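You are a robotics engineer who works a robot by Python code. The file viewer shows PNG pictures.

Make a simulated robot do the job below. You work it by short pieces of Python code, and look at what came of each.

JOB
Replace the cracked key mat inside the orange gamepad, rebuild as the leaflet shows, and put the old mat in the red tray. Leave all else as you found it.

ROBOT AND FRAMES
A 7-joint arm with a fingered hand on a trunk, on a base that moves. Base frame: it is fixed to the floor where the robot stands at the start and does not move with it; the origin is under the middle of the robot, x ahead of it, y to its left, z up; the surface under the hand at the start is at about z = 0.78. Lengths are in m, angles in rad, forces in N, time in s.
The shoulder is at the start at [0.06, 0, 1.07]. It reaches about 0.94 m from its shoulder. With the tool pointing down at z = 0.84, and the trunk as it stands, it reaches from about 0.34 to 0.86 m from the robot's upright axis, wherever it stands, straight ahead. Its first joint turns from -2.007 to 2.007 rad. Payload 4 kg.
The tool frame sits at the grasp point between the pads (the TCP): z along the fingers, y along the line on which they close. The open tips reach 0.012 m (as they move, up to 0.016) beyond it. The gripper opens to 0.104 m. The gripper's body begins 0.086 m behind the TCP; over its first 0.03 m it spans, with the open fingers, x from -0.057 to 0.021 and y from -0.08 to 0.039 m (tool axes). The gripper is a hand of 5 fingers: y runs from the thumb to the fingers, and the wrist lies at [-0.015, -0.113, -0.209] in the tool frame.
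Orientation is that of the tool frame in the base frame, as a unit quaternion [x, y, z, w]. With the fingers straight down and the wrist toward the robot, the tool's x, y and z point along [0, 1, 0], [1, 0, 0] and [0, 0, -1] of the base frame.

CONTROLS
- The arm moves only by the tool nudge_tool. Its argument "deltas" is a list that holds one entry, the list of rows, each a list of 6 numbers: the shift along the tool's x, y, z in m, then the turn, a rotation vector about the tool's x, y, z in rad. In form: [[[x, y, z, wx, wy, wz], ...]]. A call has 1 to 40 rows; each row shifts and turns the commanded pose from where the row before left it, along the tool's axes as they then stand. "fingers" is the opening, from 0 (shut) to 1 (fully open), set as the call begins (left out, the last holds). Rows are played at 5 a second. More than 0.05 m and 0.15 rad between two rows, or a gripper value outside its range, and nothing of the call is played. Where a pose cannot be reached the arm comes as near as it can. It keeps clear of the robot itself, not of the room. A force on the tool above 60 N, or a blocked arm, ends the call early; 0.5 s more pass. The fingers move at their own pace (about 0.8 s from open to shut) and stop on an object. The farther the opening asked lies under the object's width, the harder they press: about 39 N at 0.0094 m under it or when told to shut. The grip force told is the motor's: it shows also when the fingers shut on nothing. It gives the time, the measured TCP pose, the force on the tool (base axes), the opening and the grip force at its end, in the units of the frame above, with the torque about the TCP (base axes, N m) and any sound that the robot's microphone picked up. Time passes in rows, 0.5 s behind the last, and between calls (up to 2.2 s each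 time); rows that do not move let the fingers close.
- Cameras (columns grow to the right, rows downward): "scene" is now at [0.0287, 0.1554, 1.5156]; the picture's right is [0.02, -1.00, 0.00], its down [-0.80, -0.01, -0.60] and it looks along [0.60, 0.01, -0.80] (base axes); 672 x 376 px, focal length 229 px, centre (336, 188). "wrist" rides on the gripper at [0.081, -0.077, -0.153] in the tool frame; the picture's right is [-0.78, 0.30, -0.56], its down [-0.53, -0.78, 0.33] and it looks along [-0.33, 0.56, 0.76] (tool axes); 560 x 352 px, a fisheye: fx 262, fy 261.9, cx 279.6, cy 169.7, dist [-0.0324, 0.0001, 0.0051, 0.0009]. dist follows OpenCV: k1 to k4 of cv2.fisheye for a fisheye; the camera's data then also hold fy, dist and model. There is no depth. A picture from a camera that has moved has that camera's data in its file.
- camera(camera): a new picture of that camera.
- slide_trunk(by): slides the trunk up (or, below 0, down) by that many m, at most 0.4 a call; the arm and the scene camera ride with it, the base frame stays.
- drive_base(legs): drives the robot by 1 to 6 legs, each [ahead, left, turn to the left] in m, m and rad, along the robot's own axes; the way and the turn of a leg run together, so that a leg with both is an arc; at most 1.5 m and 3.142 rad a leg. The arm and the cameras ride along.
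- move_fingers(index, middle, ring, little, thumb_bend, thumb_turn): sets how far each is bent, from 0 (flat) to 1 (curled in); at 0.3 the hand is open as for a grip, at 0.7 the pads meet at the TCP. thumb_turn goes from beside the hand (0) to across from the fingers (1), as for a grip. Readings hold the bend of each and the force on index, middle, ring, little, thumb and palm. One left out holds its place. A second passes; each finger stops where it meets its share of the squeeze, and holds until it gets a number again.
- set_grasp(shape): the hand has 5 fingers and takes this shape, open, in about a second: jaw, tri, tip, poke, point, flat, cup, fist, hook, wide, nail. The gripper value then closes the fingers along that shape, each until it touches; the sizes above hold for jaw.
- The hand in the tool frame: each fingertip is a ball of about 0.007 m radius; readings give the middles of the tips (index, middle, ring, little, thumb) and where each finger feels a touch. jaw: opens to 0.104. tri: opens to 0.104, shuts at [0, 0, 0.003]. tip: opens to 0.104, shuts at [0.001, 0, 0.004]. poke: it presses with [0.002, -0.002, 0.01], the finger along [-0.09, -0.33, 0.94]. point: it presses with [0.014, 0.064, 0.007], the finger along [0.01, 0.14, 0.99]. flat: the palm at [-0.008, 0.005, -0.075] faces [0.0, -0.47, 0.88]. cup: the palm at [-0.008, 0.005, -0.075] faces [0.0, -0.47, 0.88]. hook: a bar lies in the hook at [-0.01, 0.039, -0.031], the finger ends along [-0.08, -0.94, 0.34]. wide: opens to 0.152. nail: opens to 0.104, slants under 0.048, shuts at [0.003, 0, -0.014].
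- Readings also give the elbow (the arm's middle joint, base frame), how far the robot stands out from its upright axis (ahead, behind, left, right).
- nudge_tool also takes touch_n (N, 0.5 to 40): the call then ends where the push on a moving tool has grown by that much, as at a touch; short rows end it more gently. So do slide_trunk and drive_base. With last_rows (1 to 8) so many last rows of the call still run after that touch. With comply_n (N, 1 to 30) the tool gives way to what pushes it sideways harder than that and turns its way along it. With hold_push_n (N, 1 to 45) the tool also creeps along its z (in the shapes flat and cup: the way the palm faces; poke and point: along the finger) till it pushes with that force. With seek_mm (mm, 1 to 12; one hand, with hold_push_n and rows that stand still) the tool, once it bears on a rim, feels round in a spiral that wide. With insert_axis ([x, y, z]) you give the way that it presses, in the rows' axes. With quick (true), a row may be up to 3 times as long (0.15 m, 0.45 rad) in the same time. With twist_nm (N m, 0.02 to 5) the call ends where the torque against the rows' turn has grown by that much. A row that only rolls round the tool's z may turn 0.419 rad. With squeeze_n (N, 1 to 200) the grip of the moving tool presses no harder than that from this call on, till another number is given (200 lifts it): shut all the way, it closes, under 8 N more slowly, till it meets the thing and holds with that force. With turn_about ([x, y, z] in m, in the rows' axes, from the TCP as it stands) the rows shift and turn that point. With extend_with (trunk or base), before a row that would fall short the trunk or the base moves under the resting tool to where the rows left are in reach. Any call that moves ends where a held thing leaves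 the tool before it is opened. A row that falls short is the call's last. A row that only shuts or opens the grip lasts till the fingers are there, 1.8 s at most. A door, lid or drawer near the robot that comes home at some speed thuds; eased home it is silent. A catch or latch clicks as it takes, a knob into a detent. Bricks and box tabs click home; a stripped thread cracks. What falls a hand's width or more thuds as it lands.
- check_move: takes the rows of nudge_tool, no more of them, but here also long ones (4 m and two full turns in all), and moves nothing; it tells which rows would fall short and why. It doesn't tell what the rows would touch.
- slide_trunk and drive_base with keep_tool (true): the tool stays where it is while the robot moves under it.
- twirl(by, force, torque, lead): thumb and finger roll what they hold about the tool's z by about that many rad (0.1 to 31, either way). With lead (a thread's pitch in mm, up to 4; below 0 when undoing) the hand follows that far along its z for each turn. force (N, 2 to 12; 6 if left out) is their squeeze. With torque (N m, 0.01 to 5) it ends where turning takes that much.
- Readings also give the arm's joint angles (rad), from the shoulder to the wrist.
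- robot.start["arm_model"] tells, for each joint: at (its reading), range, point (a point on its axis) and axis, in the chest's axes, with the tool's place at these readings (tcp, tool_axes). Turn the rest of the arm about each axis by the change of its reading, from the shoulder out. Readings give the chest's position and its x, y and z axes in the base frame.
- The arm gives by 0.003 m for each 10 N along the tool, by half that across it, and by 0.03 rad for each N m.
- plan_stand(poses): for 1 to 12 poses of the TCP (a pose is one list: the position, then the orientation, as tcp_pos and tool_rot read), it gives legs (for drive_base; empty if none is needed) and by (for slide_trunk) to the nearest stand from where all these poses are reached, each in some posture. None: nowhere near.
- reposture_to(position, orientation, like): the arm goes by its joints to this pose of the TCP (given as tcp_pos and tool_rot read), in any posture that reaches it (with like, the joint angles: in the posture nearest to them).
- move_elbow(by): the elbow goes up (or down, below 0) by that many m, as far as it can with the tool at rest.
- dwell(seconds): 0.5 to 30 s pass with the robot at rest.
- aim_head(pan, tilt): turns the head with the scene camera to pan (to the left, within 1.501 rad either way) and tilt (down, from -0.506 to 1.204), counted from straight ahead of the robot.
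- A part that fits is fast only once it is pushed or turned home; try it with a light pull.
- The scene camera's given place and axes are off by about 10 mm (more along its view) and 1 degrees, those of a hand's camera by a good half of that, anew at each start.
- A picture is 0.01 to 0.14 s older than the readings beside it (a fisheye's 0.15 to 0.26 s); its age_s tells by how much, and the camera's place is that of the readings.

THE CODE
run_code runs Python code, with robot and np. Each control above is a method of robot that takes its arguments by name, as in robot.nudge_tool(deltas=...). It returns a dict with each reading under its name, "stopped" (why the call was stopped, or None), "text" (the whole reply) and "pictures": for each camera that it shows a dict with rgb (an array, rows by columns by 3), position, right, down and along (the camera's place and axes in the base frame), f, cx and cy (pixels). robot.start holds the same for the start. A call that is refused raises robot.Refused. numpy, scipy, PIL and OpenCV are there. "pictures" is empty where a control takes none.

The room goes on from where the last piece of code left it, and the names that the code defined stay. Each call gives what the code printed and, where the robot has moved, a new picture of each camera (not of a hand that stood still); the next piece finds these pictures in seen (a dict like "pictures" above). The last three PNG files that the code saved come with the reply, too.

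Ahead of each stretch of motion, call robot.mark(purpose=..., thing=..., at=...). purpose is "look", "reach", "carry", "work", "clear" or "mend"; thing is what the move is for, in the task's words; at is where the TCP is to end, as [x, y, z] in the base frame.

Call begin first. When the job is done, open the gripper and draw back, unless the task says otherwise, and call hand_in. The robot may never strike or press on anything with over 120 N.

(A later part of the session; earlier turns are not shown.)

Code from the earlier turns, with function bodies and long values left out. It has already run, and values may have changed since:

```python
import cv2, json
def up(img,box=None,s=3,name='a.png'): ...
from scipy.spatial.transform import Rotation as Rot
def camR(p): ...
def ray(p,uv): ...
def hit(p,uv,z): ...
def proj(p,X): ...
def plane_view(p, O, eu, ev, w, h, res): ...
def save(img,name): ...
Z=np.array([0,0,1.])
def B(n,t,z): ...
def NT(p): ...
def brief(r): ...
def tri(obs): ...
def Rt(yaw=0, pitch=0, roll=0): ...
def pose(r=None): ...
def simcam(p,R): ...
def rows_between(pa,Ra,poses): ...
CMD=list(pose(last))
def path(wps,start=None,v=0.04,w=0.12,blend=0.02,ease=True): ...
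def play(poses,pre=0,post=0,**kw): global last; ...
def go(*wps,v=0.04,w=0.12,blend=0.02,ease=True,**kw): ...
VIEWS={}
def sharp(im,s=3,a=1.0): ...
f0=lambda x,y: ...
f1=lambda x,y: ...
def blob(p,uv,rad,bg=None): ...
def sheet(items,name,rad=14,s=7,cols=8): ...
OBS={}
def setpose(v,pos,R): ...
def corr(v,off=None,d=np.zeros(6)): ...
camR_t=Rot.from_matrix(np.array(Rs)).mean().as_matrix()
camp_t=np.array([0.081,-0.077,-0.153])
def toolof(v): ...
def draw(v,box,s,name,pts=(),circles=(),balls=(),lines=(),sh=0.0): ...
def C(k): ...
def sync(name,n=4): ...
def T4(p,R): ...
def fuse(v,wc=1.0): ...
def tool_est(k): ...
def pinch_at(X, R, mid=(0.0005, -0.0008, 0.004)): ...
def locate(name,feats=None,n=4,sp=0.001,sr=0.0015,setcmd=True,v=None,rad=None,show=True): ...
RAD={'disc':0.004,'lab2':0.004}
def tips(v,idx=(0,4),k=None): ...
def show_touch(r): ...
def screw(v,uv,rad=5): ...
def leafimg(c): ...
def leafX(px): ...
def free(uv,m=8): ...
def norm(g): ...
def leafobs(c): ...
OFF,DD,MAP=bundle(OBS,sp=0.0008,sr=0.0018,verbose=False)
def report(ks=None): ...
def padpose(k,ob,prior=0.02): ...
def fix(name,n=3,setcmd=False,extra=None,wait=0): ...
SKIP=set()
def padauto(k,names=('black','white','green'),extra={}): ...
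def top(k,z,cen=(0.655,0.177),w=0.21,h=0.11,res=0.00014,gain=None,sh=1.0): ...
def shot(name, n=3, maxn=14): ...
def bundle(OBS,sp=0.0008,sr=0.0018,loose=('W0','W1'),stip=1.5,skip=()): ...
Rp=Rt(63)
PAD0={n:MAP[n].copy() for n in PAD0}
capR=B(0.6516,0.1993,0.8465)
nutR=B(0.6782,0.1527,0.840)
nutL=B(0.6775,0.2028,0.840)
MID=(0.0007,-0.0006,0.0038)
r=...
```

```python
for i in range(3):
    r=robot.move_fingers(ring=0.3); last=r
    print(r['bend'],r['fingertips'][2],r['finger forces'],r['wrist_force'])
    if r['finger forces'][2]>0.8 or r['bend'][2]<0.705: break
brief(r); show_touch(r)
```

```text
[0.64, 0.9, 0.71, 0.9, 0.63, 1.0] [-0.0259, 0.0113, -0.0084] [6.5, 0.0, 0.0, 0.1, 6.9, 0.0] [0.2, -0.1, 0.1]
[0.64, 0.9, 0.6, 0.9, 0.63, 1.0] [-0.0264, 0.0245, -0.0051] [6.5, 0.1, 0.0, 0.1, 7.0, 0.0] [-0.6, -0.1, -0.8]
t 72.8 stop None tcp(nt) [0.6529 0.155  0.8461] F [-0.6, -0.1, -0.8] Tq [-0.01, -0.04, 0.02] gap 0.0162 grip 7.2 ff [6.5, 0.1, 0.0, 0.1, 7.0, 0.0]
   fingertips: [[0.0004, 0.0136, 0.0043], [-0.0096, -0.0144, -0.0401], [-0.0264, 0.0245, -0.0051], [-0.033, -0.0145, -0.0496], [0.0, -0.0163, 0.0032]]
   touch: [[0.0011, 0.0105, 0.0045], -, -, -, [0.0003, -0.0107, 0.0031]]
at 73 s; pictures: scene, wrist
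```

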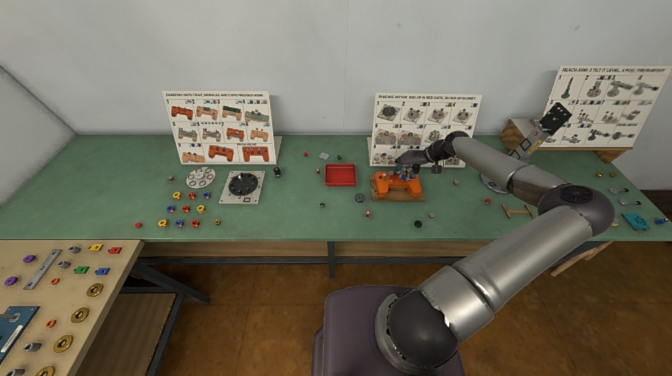

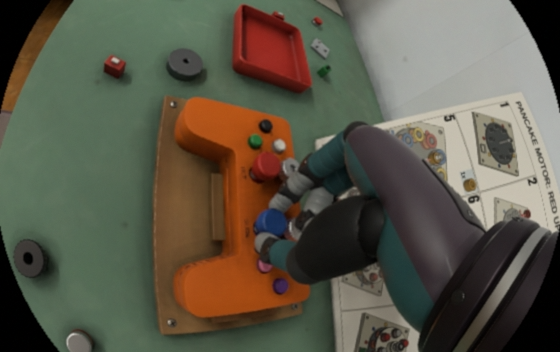

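```python
r=robot.move_fingers(ring=0.69); last=r
print(r['bend'],r['fingertips'][2],r['finger forces'],r['wrist_force']); show_touch(r)
```

```text
[0.64, 0.9, 0.61, 0.9, 0.63, 1.0] [-0.0275, 0.0208, -0.002] [6.4, 0.0, 0.0, 0.0, 7.0, 0.0] [0.4, -0.5, 0.5]
   fingertips: [[0.0004, 0.0136, 0.0043], [-0.0096, -0.0144, -0.0401], [-0.0275, 0.0208, -0.002], [-0.033, -0.0145, -0.0496], [0.0, -0.0163, 0.0032]]
   touch: [[0.0021, 0.0095, 0.0044], -, -, -, [0.0002, -0.0107, 0.0032]]
at 74 s; pictures: scene, wrist
```

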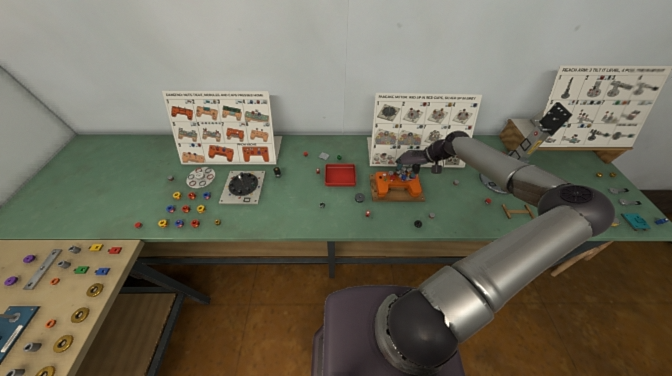

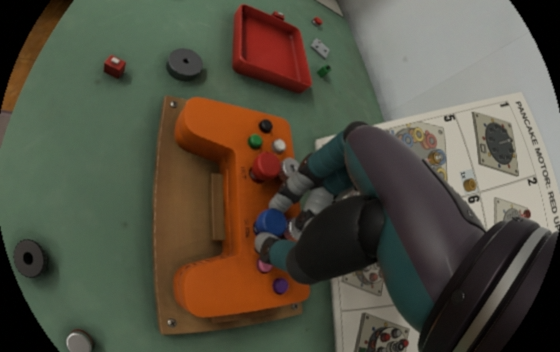

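```python
for i in range(4):
    r=robot.move_fingers(ring=0.72); last=r
    print(r['bend'],r['fingertips'][2],r['finger forces'],r['wrist_force'])
    if r['finger forces'][2]>0.8 or r['fingertips'][2][1]<0.0125: break
show_touch(r)
up(robot.camera(camera='wrist')['pictures']['wrist']['rgb'],(230,130,400,300),7,'a.png')
```

```text
[0.64, 0.9, 0.62, 0.9, 0.63, 1.0] [-0.029, 0.0177, -0.0002] [5.4, 0.0, 1.6, 0.0, 6.8, 0.0] [1.0, 0.0, 1.1]
   fingertips: [[0.0004, 0.0136, 0.0043], [-0.0096, -0.0144, -0.0401], [-0.029, 0.0177, -0.0002], [-0.033, -0.0145, -0.0496], [0.0, -0.0163, 0.0032]]
   touch: [[0.0007, 0.0095, 0.0043], -, [-0.0287, 0.0155, 0.0054], -, [-0.0007, -0.0112, 0.0027]]
at 75 s; pictures: scene, wrist, a.png
```

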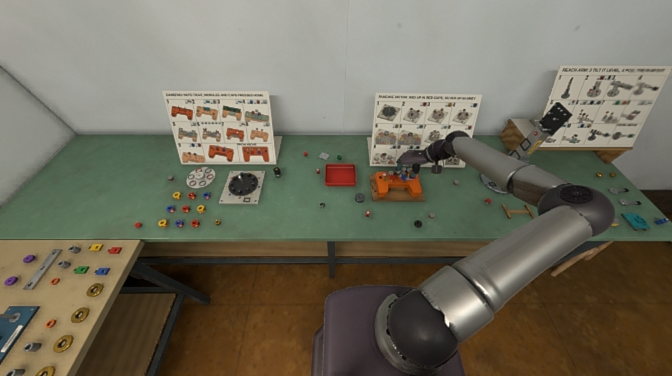

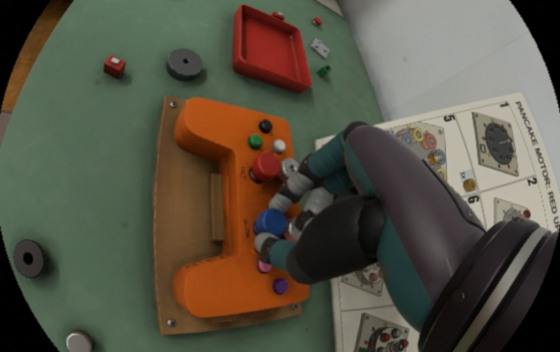

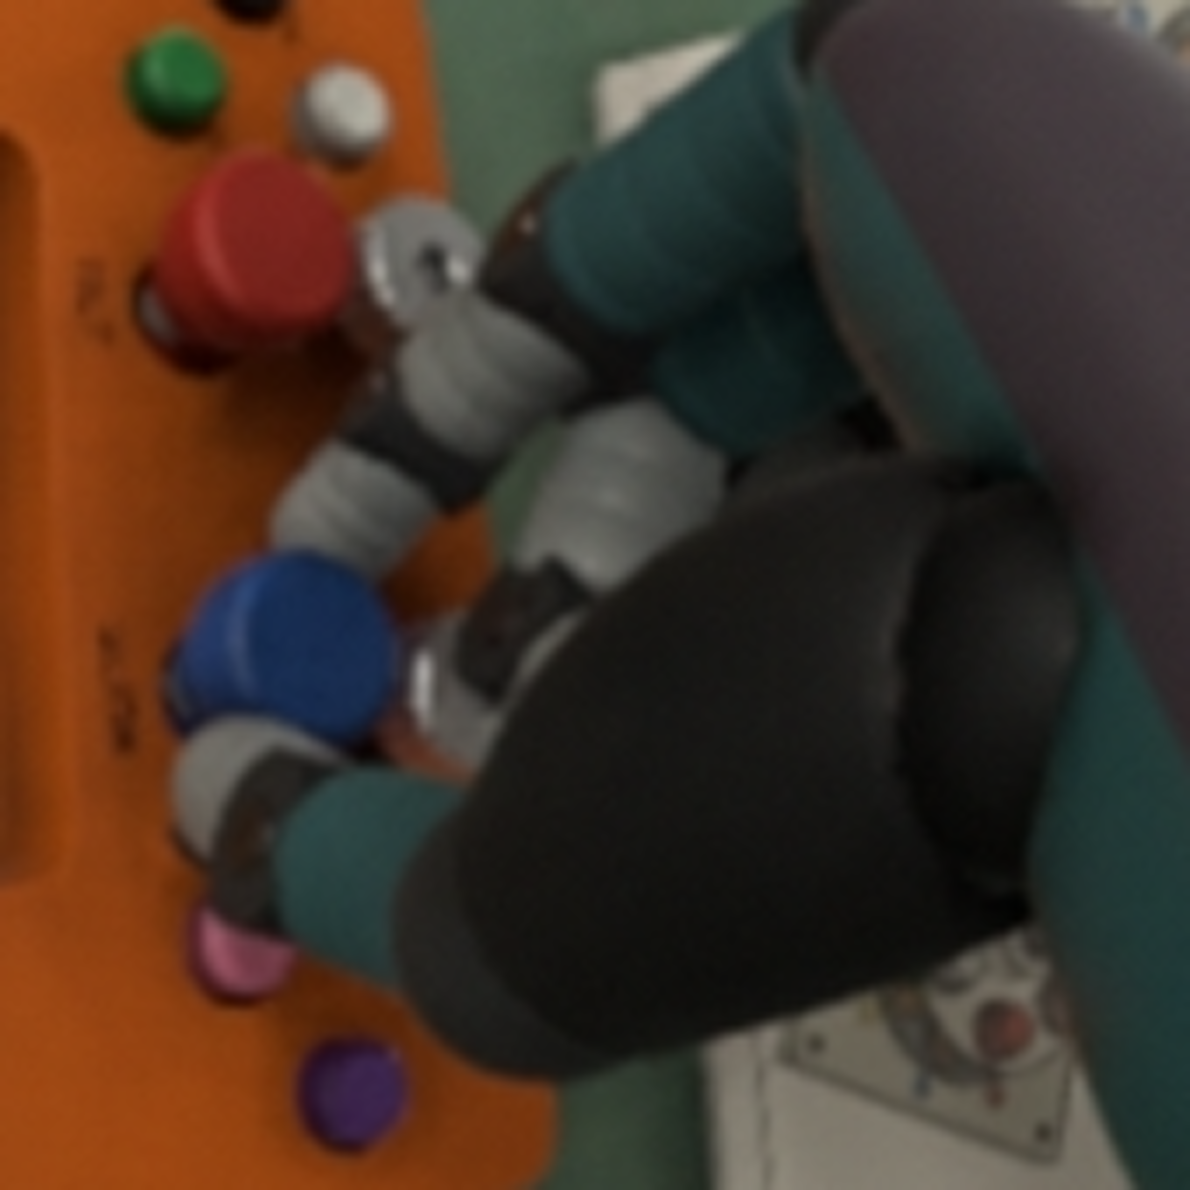

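```python
r=robot.move_fingers(ring=0.78); last=r
print(r['bend'],r['fingertips'][2],r['finger forces'],r['wrist_force']); show_touch(r)
```

```text
[0.62, 0.9, 0.63, 0.9, 0.63, 1.0] [-0.0286, 0.0166, -0.0001] [3.8, 0.0, 3.0, 0.0, 5.5, 0.0] [0.1, -0.5, 1.7]
   fingertips: [[0.0009, 0.0163, 0.0041], [-0.0096, -0.0144, -0.0401], [-0.0286, 0.0166, -0.0001], [-0.033, -0.0145, -0.0496], [0.0005, -0.016, 0.0032]]
   touch: [[0.001, 0.0109, 0.0037], -, [-0.0277, 0.0159, 0.0058], -, [0.0006, -0.0104, 0.0028]]
at 76 s; pictures: scene, wrist
```

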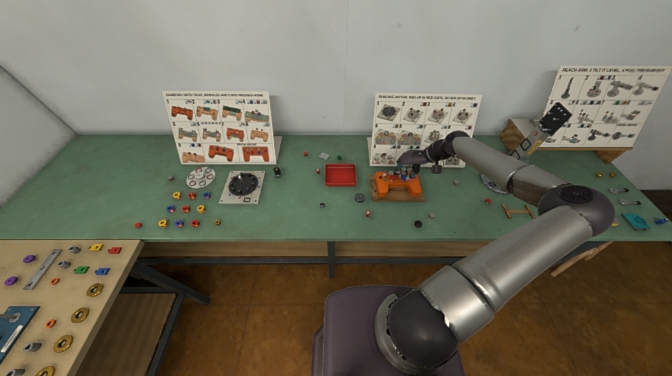

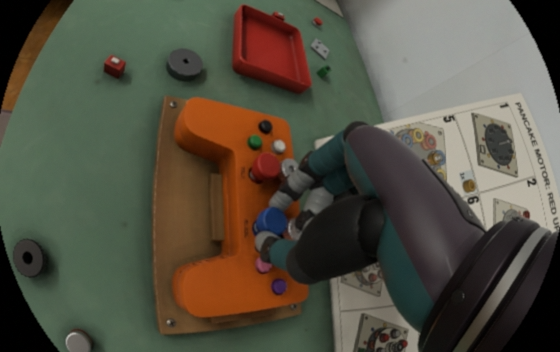

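```python
def rolled(p,R,piv,deg,shift=np.zeros(3)):
    R2=R@Rot.from_rotvec([0,np.radians(deg),0]).as_matrix(); return (p+R@piv-R2@piv+shift,R2)
P0,R0p=CMD[0].copy(),CMD[1].copy(); piv=np.array([-0.028,0.016,0.003])
robot.mark(purpose='work',thing='blue stick cap',at=list(rolled(P0,R0p,piv,10)[0]))
r=play([rolled(P0,R0p,piv,d,-Z*0.0002*d) for d in (1,2,3,4,5,6)],post=1,squeeze_n=11); show_touch(r)
v=shot('lev1'); up(v['rgb'],(200,110,370,300),6,'a.png')
```

```text
t 77.1 stop None tcp(nt) [0.6544 0.1551 0.8499] F [-0.7, -2.3, 3.6] Tq [0.03, -0.13, 0.1] gap 0.0168 grip 7.1 ff [3.8, 0.0, 4.6, 0.0, 6.1, 0.0]
   meas-cmd mm [ 1.2 -0.5  2.9] rot [-0.19 -0.33 -0.1 ] rows 7
   > touch: [[0.0005, 0.0104, 0.0037], -, [-0.0283, 0.0158, 0.0064], -, [0.0002, -0.0103, 0.0027]]
   > heard: pop
   fingertips: [[0.0009, 0.0163, 0.0041], [-0.0096, -0.0144, -0.0401], [-0.0286, 0.0166, -0.0001], [-0.033, -0.0145, -0.0496], [0.0001, -0.015, 0.0024]]
   touch: [[0.0005, 0.0104, 0.0037], -, [-0.0283, 0.0158, 0.0064], -, [0.0002, -0.0103, 0.0027]]
at 77 s; pictures: scene, wrist, a.png
```

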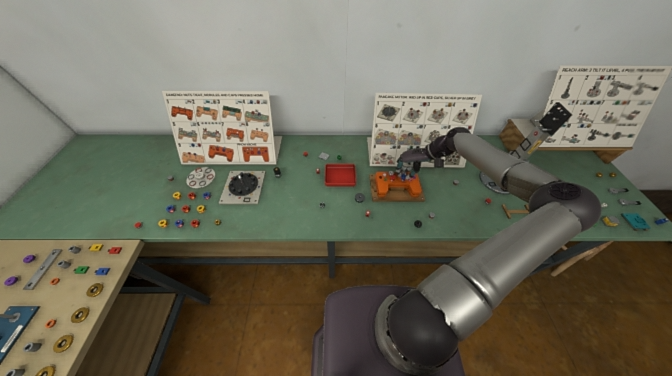

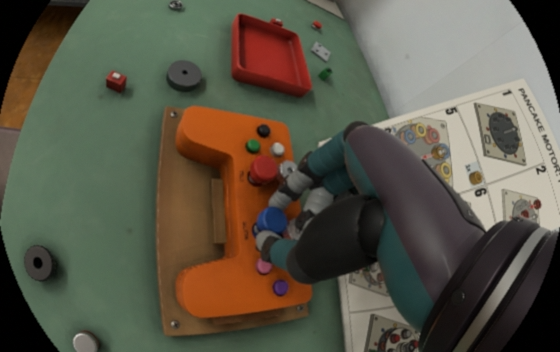

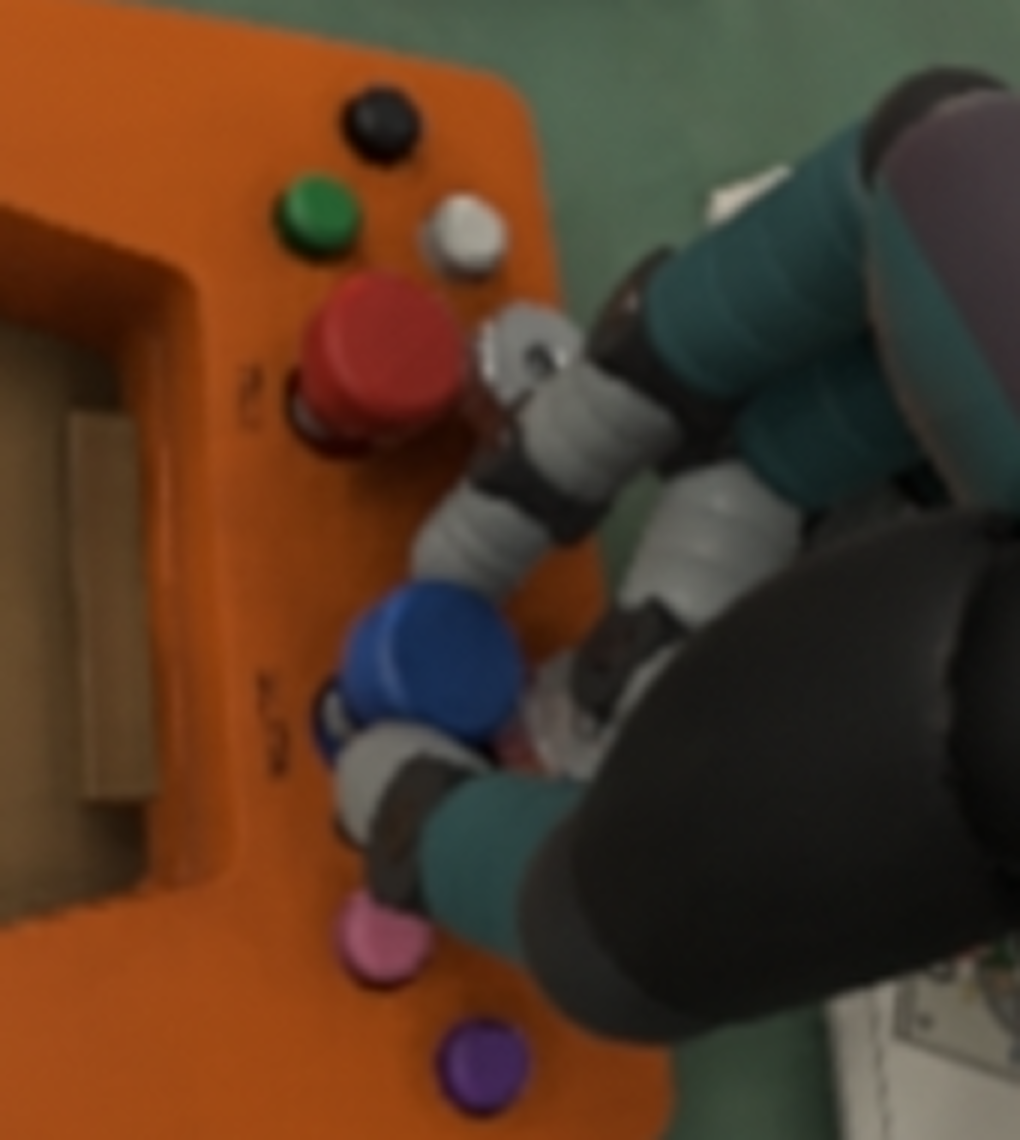

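```python
p,R=CMD[0].copy(),CMD[1].copy()
r=play([(p+Z*h,R) for h in (0.003,0.006,0.009)],post=1,squeeze_n=7); show_touch(r)
v=shot('lev2'); up(v['rgb'],(200,110,370,300),6,'a.png')
```

```text
t 78.0 stop None tcp(nt) [0.6532 0.1555 0.8558] F [0.1, 0.3, 0.0] Tq [-0.04, -0.02, 0.02] gap 0.0167 grip 4.7 ff [4.4, 0.1, 0.0, 0.0, 4.4, 0.0]
   meas-cmd mm [ 0.  -0.1 -0.2] rot [-0.16 -0.1  -0.1 ] rows 4
   > touch: [[0.001, 0.0128, 0.0039], -, -, -, [0.0003, -0.0084, 0.0029]]
   fingertips: [[0.0004, 0.0182, 0.0051], [-0.0096, -0.0144, -0.0401], [-0.0294, 0.0161, -0.0009], [-0.033, -0.0145, -0.0496], [0.0004, -0.0148, 0.0023]]
   touch: [[0.001, 0.0128, 0.0039], -, -, -, [0.0003, -0.0084, 0.0029]]
at 78 s; pictures: scene, wrist, a.png
```

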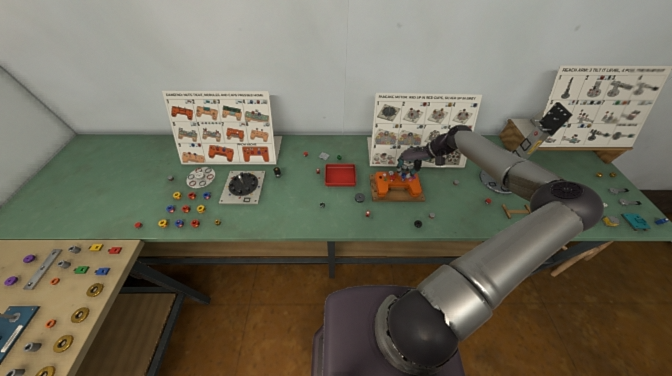

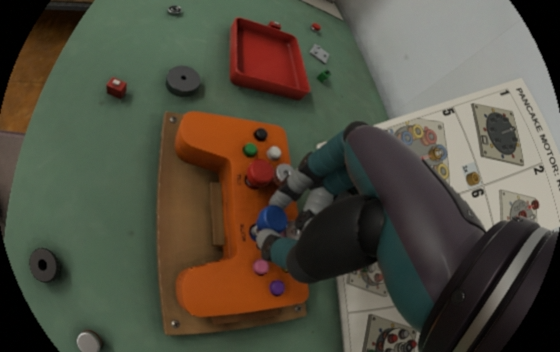

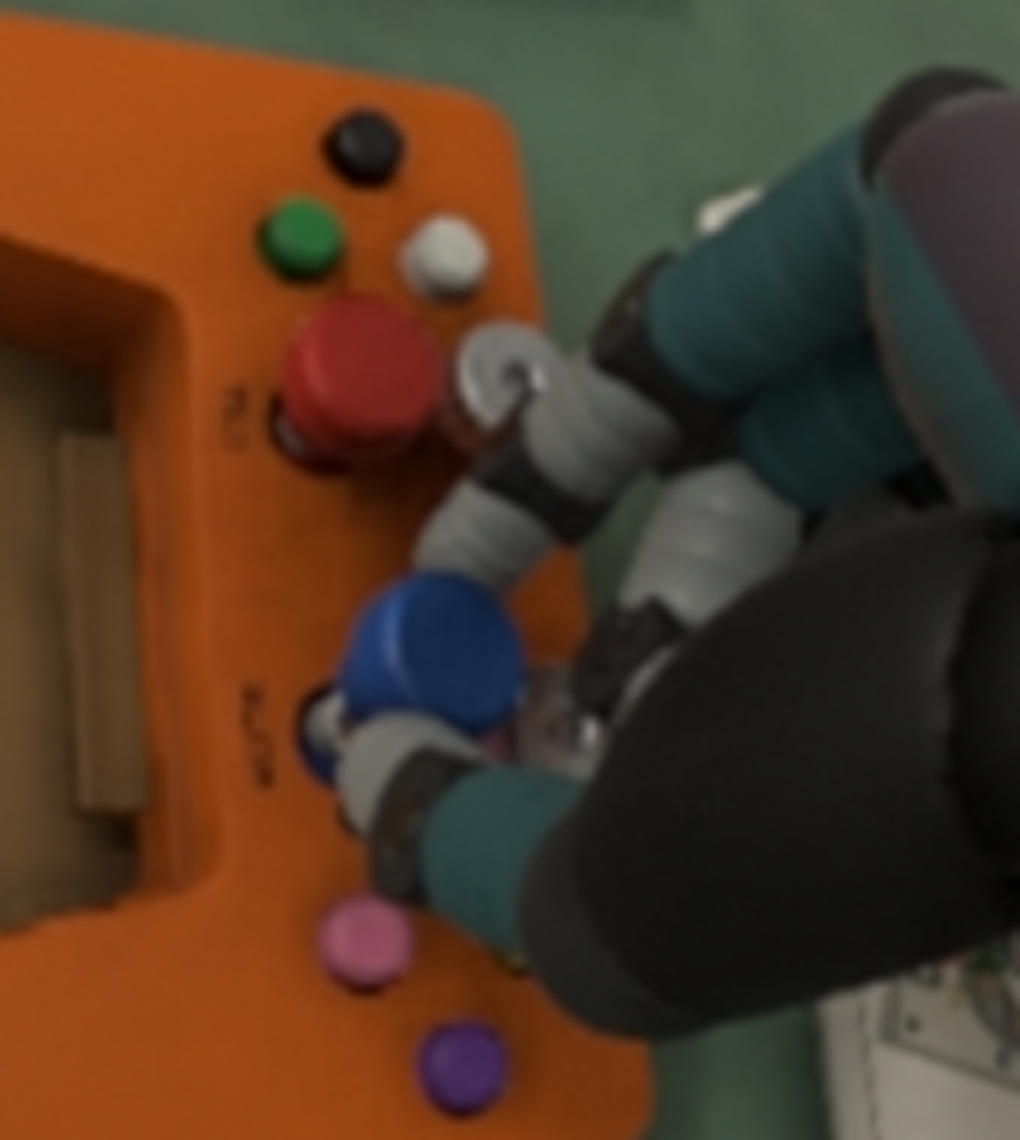

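```python
PARK={'capB':B(0.522,0.160,0.78),'capR':B(0.522,0.215,0.78)}
p,R=CMD[0].copy(),CMD[1].copy()
tp=PARK['capB']+Z*0.012
robot.mark(purpose='carry',thing='blue stick cap',at=list(tp))
r=go((p+Z*0.012,R),(B(0.56,0.16,0.866),R),(tp+Z*0.03,R),(tp+Z*0.008,R),v=0.03,blend=0.012)
r=play([(tp+Z*(0.008-0.002*i),R) for i in range(1,8)],touch_n=2); show_touch(r)
v=shot('setB'); up(v['rgb'],(200,130,370,300),6,'a.png')
```

```text
t 80.3 stop None tcp(nt) [0.5222 0.1598 0.8001] F [0.3, -0.6, -0.2] Tq [0.0, -0.02, -0.01] gap 0.0167 grip 4.4 ff [4.4, 0.0, 0.0, 0.1, 4.5, 0.0]
   meas-cmd mm [ 0.2 -0.2  0.1] rot [-0.16 -0.1  -0.1 ] rows 9
   > touch: [[0.0007, 0.0129, 0.005], -, -, -, [0.0006, -0.008, 0.0027]]
t 81.5 stop stopped in row 3: the force on the tool changed by as much as was asked; the commanded pose now lies on the row's line, as far along as the tool got tcp(nt) [0.5222 0.1592 0.7974] F [-0.3, -0.6, 0.2] Tq [0.0, 0.01, 0.0] gap 0.0169 grip 4.1 ff [4.6, 0.1, 0.0, 0.1, 4.8, 0.0]
   meas-cmd mm [0. 0. 0.] rot [-0.16 -0.1  -0.1 ] rows 7
   > touch: [[0.001, 0.0133, 0.0049], -, -, -, [0.0, -0.0076, 0.0031]]
   > stopped in row 3: the force on the tool changed by as much as was asked; the commanded pose now lies on the row's line, as far along as the tool got
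   fingertips: [[0.0004, 0.0182, 0.0051], [-0.0096, -0.0144, -0.0401], [-0.0294, 0.0161, -0.0009], [-0.033, -0.0145, -0.0496], [0.0011, -0.0134, 0.0023]]
   touch: [[0.001, 0.0133, 0.0049], -, -, -, [0.0, -0.0076, 0.0031]]
at 82 s; pictures: scene, wrist, a.png
```

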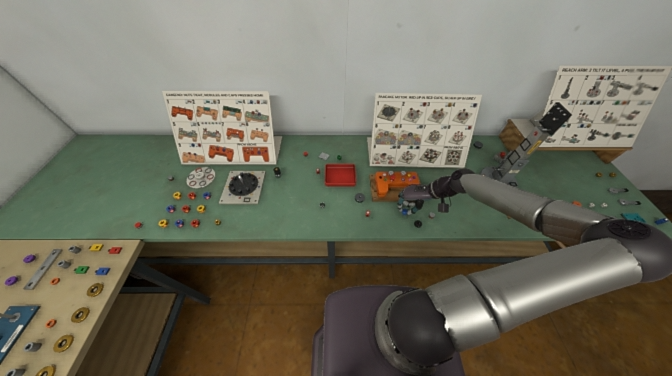

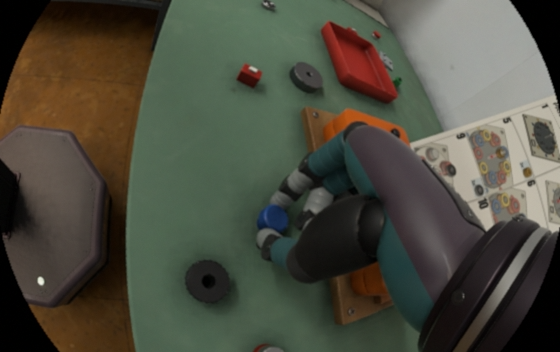

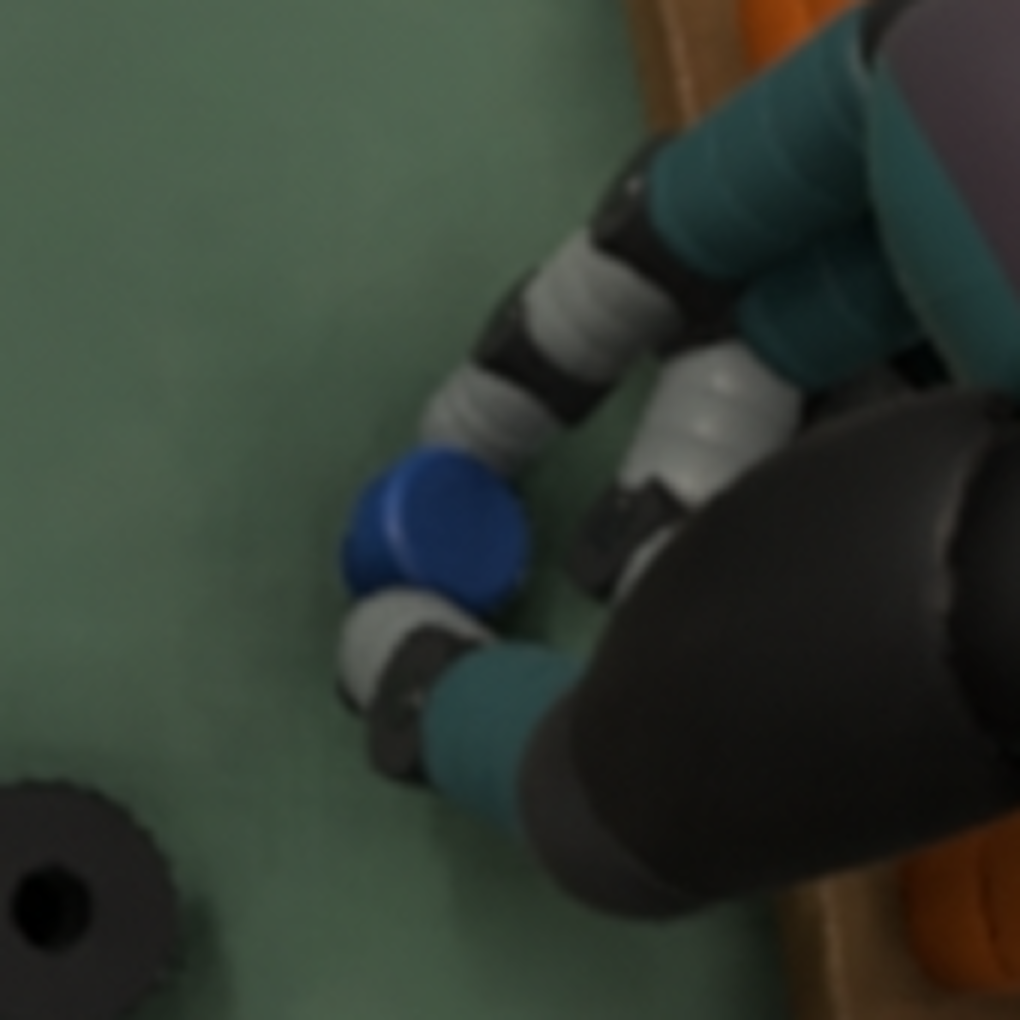

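```python
it=[];obs=[]
for k,u in [('hov1',f0(606,961)),('frontA',(279.3,240)),('upB',(276.5,316)),('downB',(285.5,318))]:
    u=blob(VIEWS[k],u,5); it.append((VIEWS[k],u,k)); obs.append((C(k),u))
X,e_=tri(obs); print(NT(X),e_)
sheet(it,'a.png',cols=4)
```

```text
[0.5519 0.1582 0.7803] [array([0.1, 0. ]), array([0. , 0.1]), array([-0.2, -0.1]), array([0.2, 0. ])]
at 82 s; pictures: a.png
```

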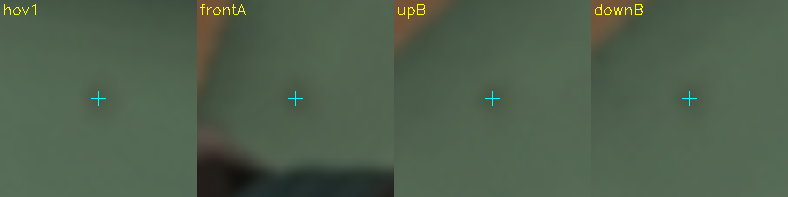

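```python
CMD[0]=np.array([*tp[:2],0.7972])
r=play([(CMD[0]-Z*0.0015,CMD[1])],post=2); show_touch(r)
v=shot('setB'); up(v['rgb'],(230,170,320,270),9,'a.png')
```

```text
t 82.2 stop None tcp(nt) [0.5222 0.1589 0.7966] F [-1.1, -0.3, 4.2] Tq [0.04, 0.01, 0.0] gap 0.0168 grip 4.7 ff [4.7, 0.1, 0.1, 0.0, 4.9, 0.0]
   meas-cmd mm [ 0.2 -1.1  0.9] rot [-0.16 -0.1  -0.1 ] rows 3
   > mean force: [0.0, 0.59, 3.02]
   > touch: [[0.0005, 0.0132, 0.0052], -, -, -, [-0.0002, -0.0077, 0.0042]]
   fingertips: [[0.0004, 0.0182, 0.0051], [-0.0096, -0.0144, -0.0401], [-0.0294, 0.0161, -0.0009], [-0.033, -0.0145, -0.0496], [0.0011, -0.0134, 0.0023]]
   touch: [[0.0005, 0.0132, 0.0052], -, -, -, [-0.0002, -0.0077, 0.0042]]
at 82 s; pictures: scene, wrist, a.png
```

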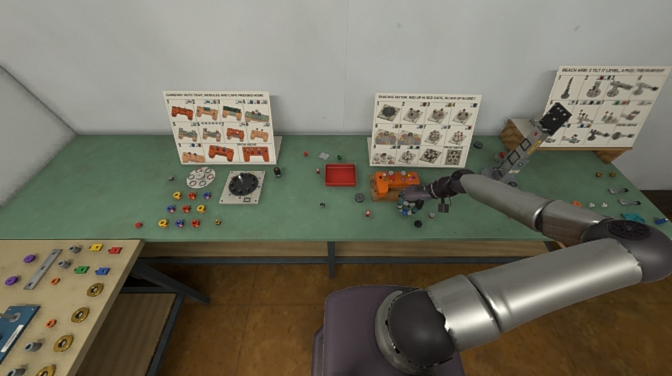

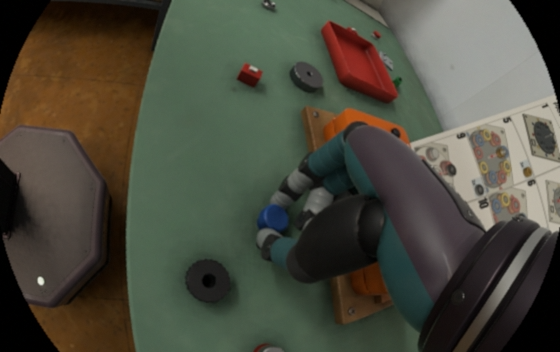

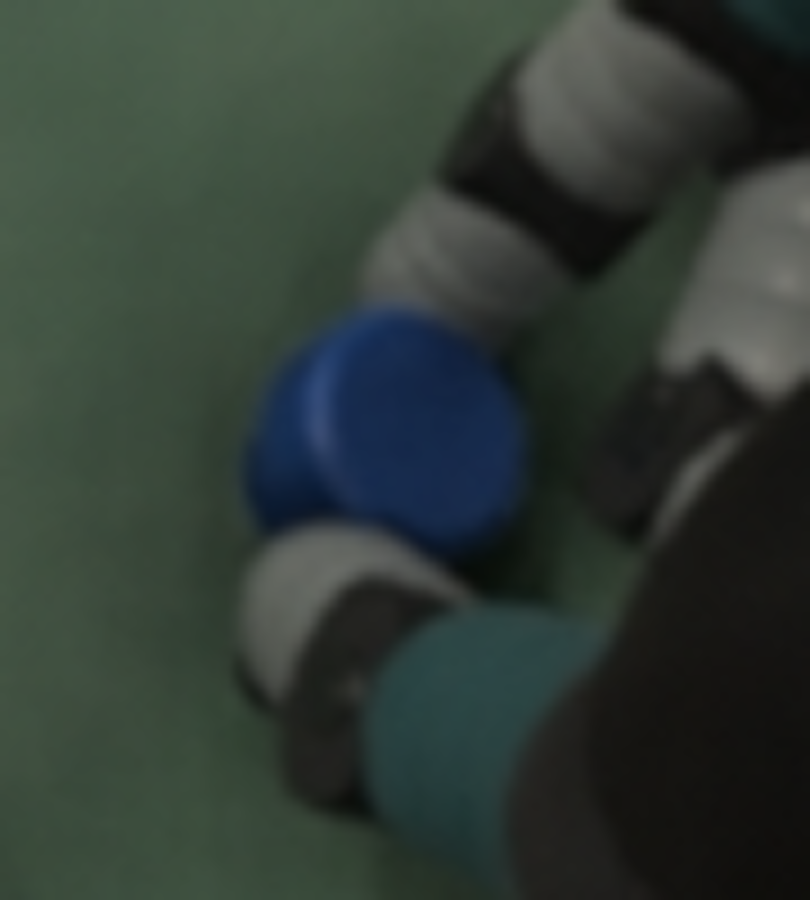

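```python
SET={'capB':(CMD[0].copy(),CMD[1].copy())}
p,R=CMD[0].copy(),CMD[1].copy()
robot.mark(purpose='clear',thing='blue stick cap',at=list(p+Z*0.03))
r=play([(p+Z*0.0005,R)],post=1,fingers=0.31)
gR=pinch_at(capR-Z*0.005,Rp,mid=MID)
robot.mark(purpose='reach',thing='red stick cap',at=list(gR[0]))
r=go((p+Z*0.035,R),v=0.02,post=1)
v=shot('leftB'); fuse(v,2.0); up(v['rgb'],(200,150,340,290),6,'b.png')
r=go((B(0.56,0.18,0.866),Rp),(gR[0]+Z*0.02,Rp),v=0.035,blend=0.015)
r=robot.move_fingers(ring=0.7); last=r; print(r['bend'],r['fingertips'])
c=fix('preR2')
draw(c,(170,140,350,320),7,'a.png',circles=[(capR,.0105),(nutL,.01),(nutR,.01)],pts=[PAD0[n] for n in ['black','white','green','yellow','pink','purple']],balls=tips(c,(0,2,4),k='preR2'),sh=.6);
```

```text
t 83.9 stop None tcp(nt) [0.522  0.1589 0.7969] F [-0.8, -0.2, 0.0] Tq [0.02, -0.03, -0.03] gap 0.0328 grip 0.1 ff [0.0, 0.0, 0.0, 0.1, 0.0, 0.0]
   meas-cmd mm [-0.  -1.1  0.7] rot [-0.16 -0.1  -0.1 ] rows 2
t 85.0 stop None tcp(nt) [0.5214 0.1583 0.8311] F [0.4, 0.2, 0.4] Tq [0.03, -0.02, 0.01] gap 0.0328 grip 0.1 ff [0.1, 0.1, 0.0, 0.0, 0.0, 0.0]
   meas-cmd mm [-0.6 -1.7  0.4] rot [-0.05 -0.11  0.02] rows 4
t 86.8 stop None tcp(nt) [0.6521 0.1997 0.8656] F [0.2, 0.3, -0.4] Tq [0.01, -0.02, -0.02] gap 0.0328 grip 0.1 ff [0.0, 0.0, 0.0, 0.1, 0.0, 0.0]
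   meas-cmd mm [-0.4  0.2  0.3] rot [ 0.13  0.1  -0.1 ] rows 7
[0.57, 0.93, 0.89, 0.96, 0.58, 1.0] [[0.0013, 0.0242, 0.004], [-0.0086, -0.004, -0.0469], [-0.0255, -0.0063, -0.0455], [-0.0364, -0.0085, -0.0617], [-0.0004, -0.0239, 0.0034]]
preR2 tool [0.6526 0.2019 0.865 ] est-cmd mm [ 0.12  2.35 -0.3 ] deg [-0.01  0.05  0.07] n 3 rms 0.14
at 88 s; pictures: scene, wrist, b.png, a.png
```

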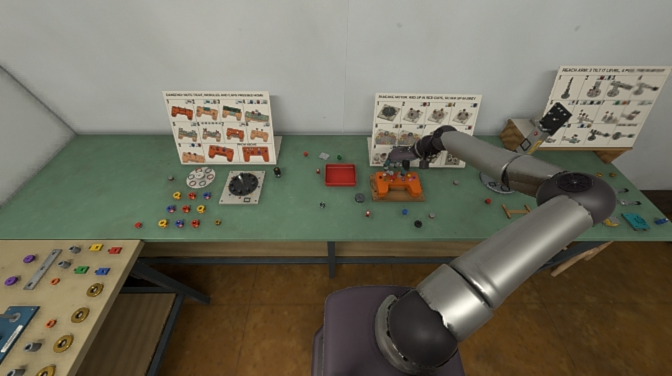

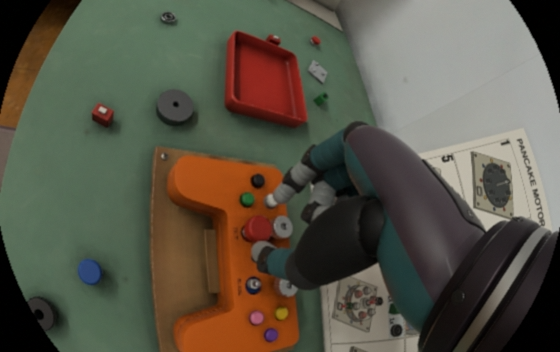

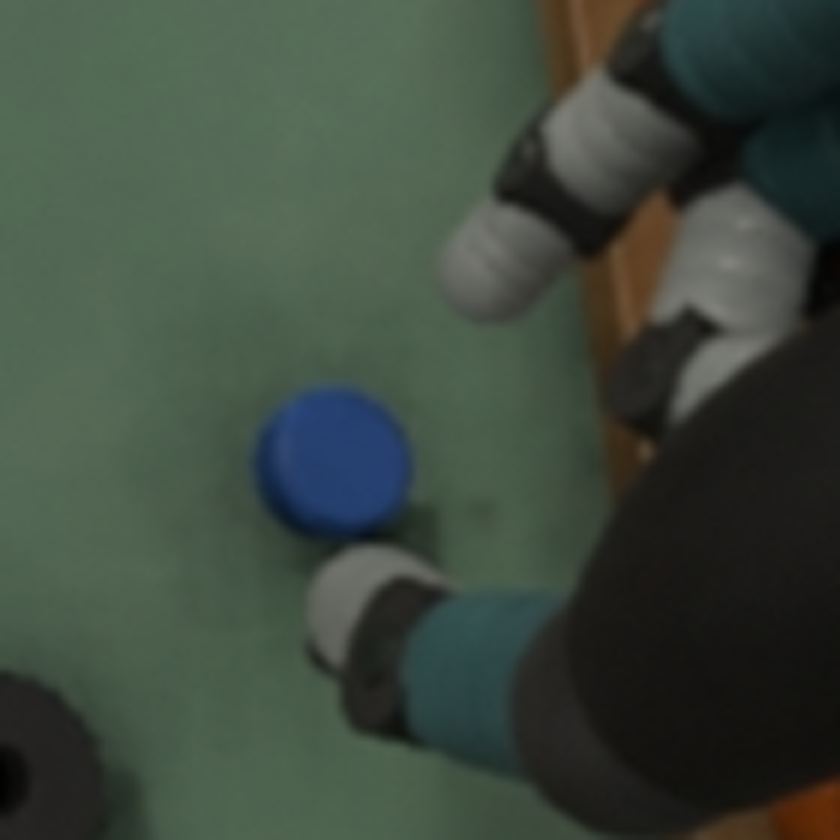

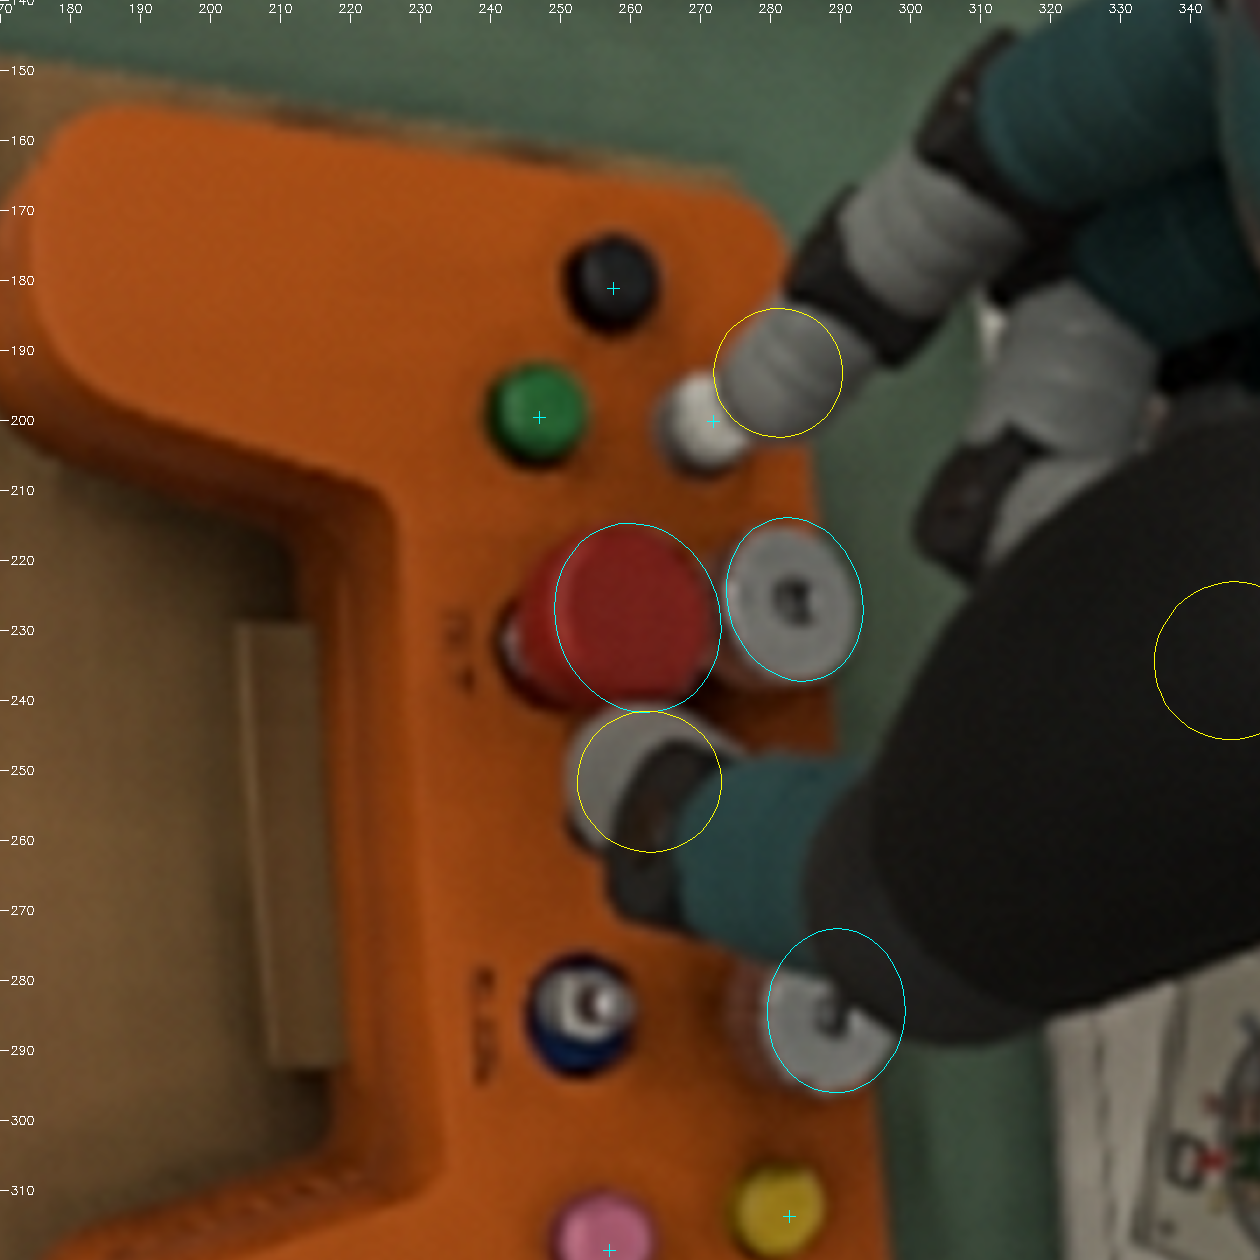

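```python
RAD.update({'disc':0.0035,'lab2':0.004,'ring':0.004,'redtop':0.008})
def marks(v,c,names=('disc','lab2','ring','redtop','sFL','sFR','sBL','sBR'),tol=4):
    ob={}
    for s in names:
        u0=proj(c,MAP[s])
        if not free(u0,6) or s in SKIP: continue
        d=np.linalg.norm(MAP[s]-c['position'])
        try:
            if s[0]=='s':
                # hidden by the pad?
                X=hit(c,u0,0.826); q=NT(X)
                if 0.580<q[0]<0.698 and 0.087<q[1]<0.267: continue
                u=screw(v,u0,max(4,int(round(0.0055*262/d))))
            else:
                rr=max(4,int(RAD[s]*1.65*262/d)+1); u=u0
                sub=v['rgb'][int(u0[1])-3:int(u0[1])+5,int(u0[0])-3:int(u0[0])+5].astype(float); g=cv2.GaussianBlur(sub.sum(2),(0,0),0.8)
                if s in('disc','ring'): j=np.unravel_index(g.argmin(),g.shape); u=np.array([int(u0[0])-3+j[1],int(u0[1])-3+j[0]],float)
                if s=='lab2': j=np.unravel_index(g.argmax(),g.shape); u=np.array([int(u0[0])-3+j[1],int(u0[1])-3+j[0]],float)
                for _ in range(2): u=blob(v,u,rr)
            if np.linalg.norm(u-u0)<tol: ob[s]=u
        except Exception as ex: pass
    return ob
import io,contextlib
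def fix(name,n=3,setcmd=False,extra=None,v=None):
    if v is None: v=shot(name,n); fuse(v,2.0)
    c=corr(v)
    for it in range(2):
        ob={k:u for k,u in leafobs(c).items() if k in MAP}; ob.update(marks(v,c,tol=5 if it==0 else 1.5))
        if extra: ob.update(extra)
        if not ob: DD[name]=np.zeros(6); OBS[name]={}; print('no marks'); return C(name)
        with contextlib.redirect_stdout(io.StringIO()): c=locate(name,ob,v=v,setcmd=False)
    p,R=tool_est(name); e_={k:np.linalg.norm(proj(c,MAP[k])-u) for k,u in OBS[name].items()}
    print(name,'tool',NT(p),'est-cmd mm',(NT(p-v['cmd'][0])*1000).round(2),'deg',np.degrees(NT(Rot.from_matrix(R@v['cmd'][1].T).as_rotvec())).round(2),'n',len(e_),'rms %.2f'%np.sqrt(np.mean(np.square(list(e_.values())))),{k:round(x,1) for k,x in e_.items() if k[0]!='L'})
    if setcmd: CMD[0],CMD[1]=p,R
    return c
c=fix('preR2',v=VIEWS['preR2']); print(list(OBS['preR2']))
v=VIEWS['preR2'];p,R=v['raw']; print(NT(p-(R@camR_t.T)@camp_t))
print(NT(hit(c,(261,227.3),0.8465)),NT(hit(c,(283.3,225.6),0.840)))
```

```text
preR2 tool [0.6522 0.2023 0.8658] est-cmd mm [-0.27  2.75  0.54] deg [ 0.07  0.07 -0.01] n 6 rms 0.22 {'disc': np.float64(0.3), 'lab2': np.float64(0.1), 'redtop': np.float64(0.3), 'sFL': np.float64(0.2)}
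['L7', 'L19', 'disc', 'lab2', 'redtop', 'sFL']
[0.652  0.2    0.8654]
[0.6514 0.2005 0.8465] [0.6772 0.2033 0.84  ]
at 88 s; pictures: none, as the robot has not moved
```

```python
gR=(gR[0]+B(0.0003,-0.0014,0),Rp)
r=play([(gR[0]+Z*0.014,Rp)],squeeze_n=40)
r=robot.move_fingers(ring=0.69); last=r; print(r['bend'],r['fingertips'],r['finger forces'])
print('nut in tool',Rp.T@(nutL+B(0,-0.002,0)-gR[0]))
```

```text
t 89.0 stop None tcp(nt) [0.6523 0.199  0.8603] F [0.6, -0.6, 0.5] Tq [0.0, 0.02, 0.05] gap 0.0326 grip 0.1 ff [0.0, 0.0, 0.0, 0.1, 0.0, 0.1]
   meas-cmd mm [-0.5  0.9  1. ] rot [ 0.11 -0.01 -0.1 ] rows 1
[0.57, 0.93, 0.7, 0.96, 0.58, 1.0] [[0.0013, 0.0242, 0.004], [-0.0086, -0.004, -0.0469], [-0.0274, 0.008, -0.0011], [-0.0364, -0.0085, -0.0617], [-0.0004, -0.0239, 0.0034]] [0.1, 0.0, 0.1, 0.0, 0.0, 0.0]
nut in tool [-0.0208  0.0136  0.0053]
at 90 s; pictures: scene, wrist
```

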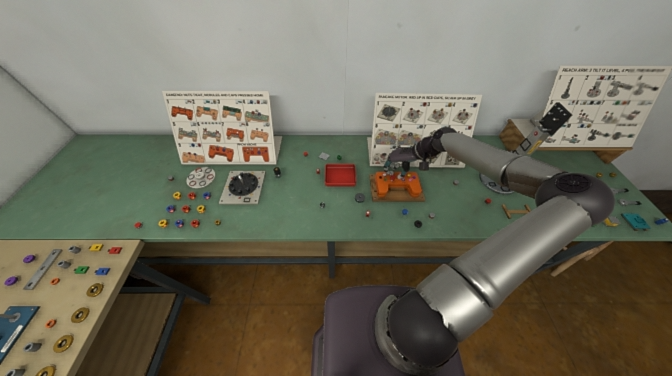

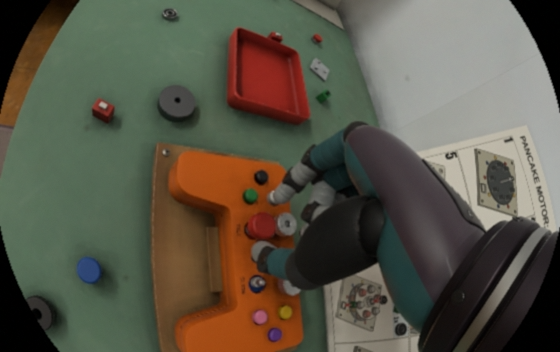

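```python
Rq=Rt(75)
cR=gR[0]+Rp@np.array(MID)
gR=pinch_at(cR,Rq,mid=MID)
r=play([(gR[0]+Z*0.010,Rt(68)),(gR[0]+Z*0.005,Rt(73)),(gR[0]+Z*0.002,Rq),gR],squeeze_n=9); show_touch(r)
r=robot.move_fingers(index=0.7,thumb_bend=0.7); last=r; brief(r); show_touch(r); print(r['bend'])
v=shot('gripR2'); up(v['rgb'],(200,130,370,300),6,'a.png')
```

```text
t 91.6 stop None tcp(nt) [0.6534 0.1997 0.8479] F [0.3, 1.2, 2.1] Tq [0.0, -0.07, -0.01] gap 0.0326 grip 1.1 ff [0.0, 0.0, 2.4, 0.0, 0.1, 0.0]
   meas-cmd mm [0.7 1.4 2.6] rot [ 0.    0.   -0.05] rows 4
   > touch: [-, -, [-0.0287, 0.0067, 0.0081], -, -]
   fingertips: [[0.0013, 0.0242, 0.004], [-0.0086, -0.004, -0.0469], [-0.0281, 0.0087, 0.0005], [-0.0364, -0.0085, -0.0617], [-0.0004, -0.0239, 0.0034]]
   touch: [-, -, [-0.0287, 0.0067, 0.0081], -, -]
t 93.0 stop None tcp(nt) [0.6527 0.1965 0.8484] F [-0.3, -2.9, 3.2] Tq [0.03, -0.05, 0.0] gap 0.0169 grip 4.5 ff [2.1, 0.1, 1.4, 0.0, 5.7, 0.1]
   fingertips: [[0.0063, 0.0209, 0.0061], [-0.0086, -0.004, -0.0469], [-0.0281, 0.0087, 0.0005], [-0.0364, -0.0085, -0.0617], [0.0002, -0.0104, 0.0022]]
   touch: [[0.005, 0.0141, 0.0066], -, [-0.0258, 0.0086, 0.0073], -, [0.0001, -0.0048, 0.0035]]
[0.57, 0.93, 0.69, 0.96, 0.68, 1.0]
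at 93 s; pictures: scene, wrist, a.png
```

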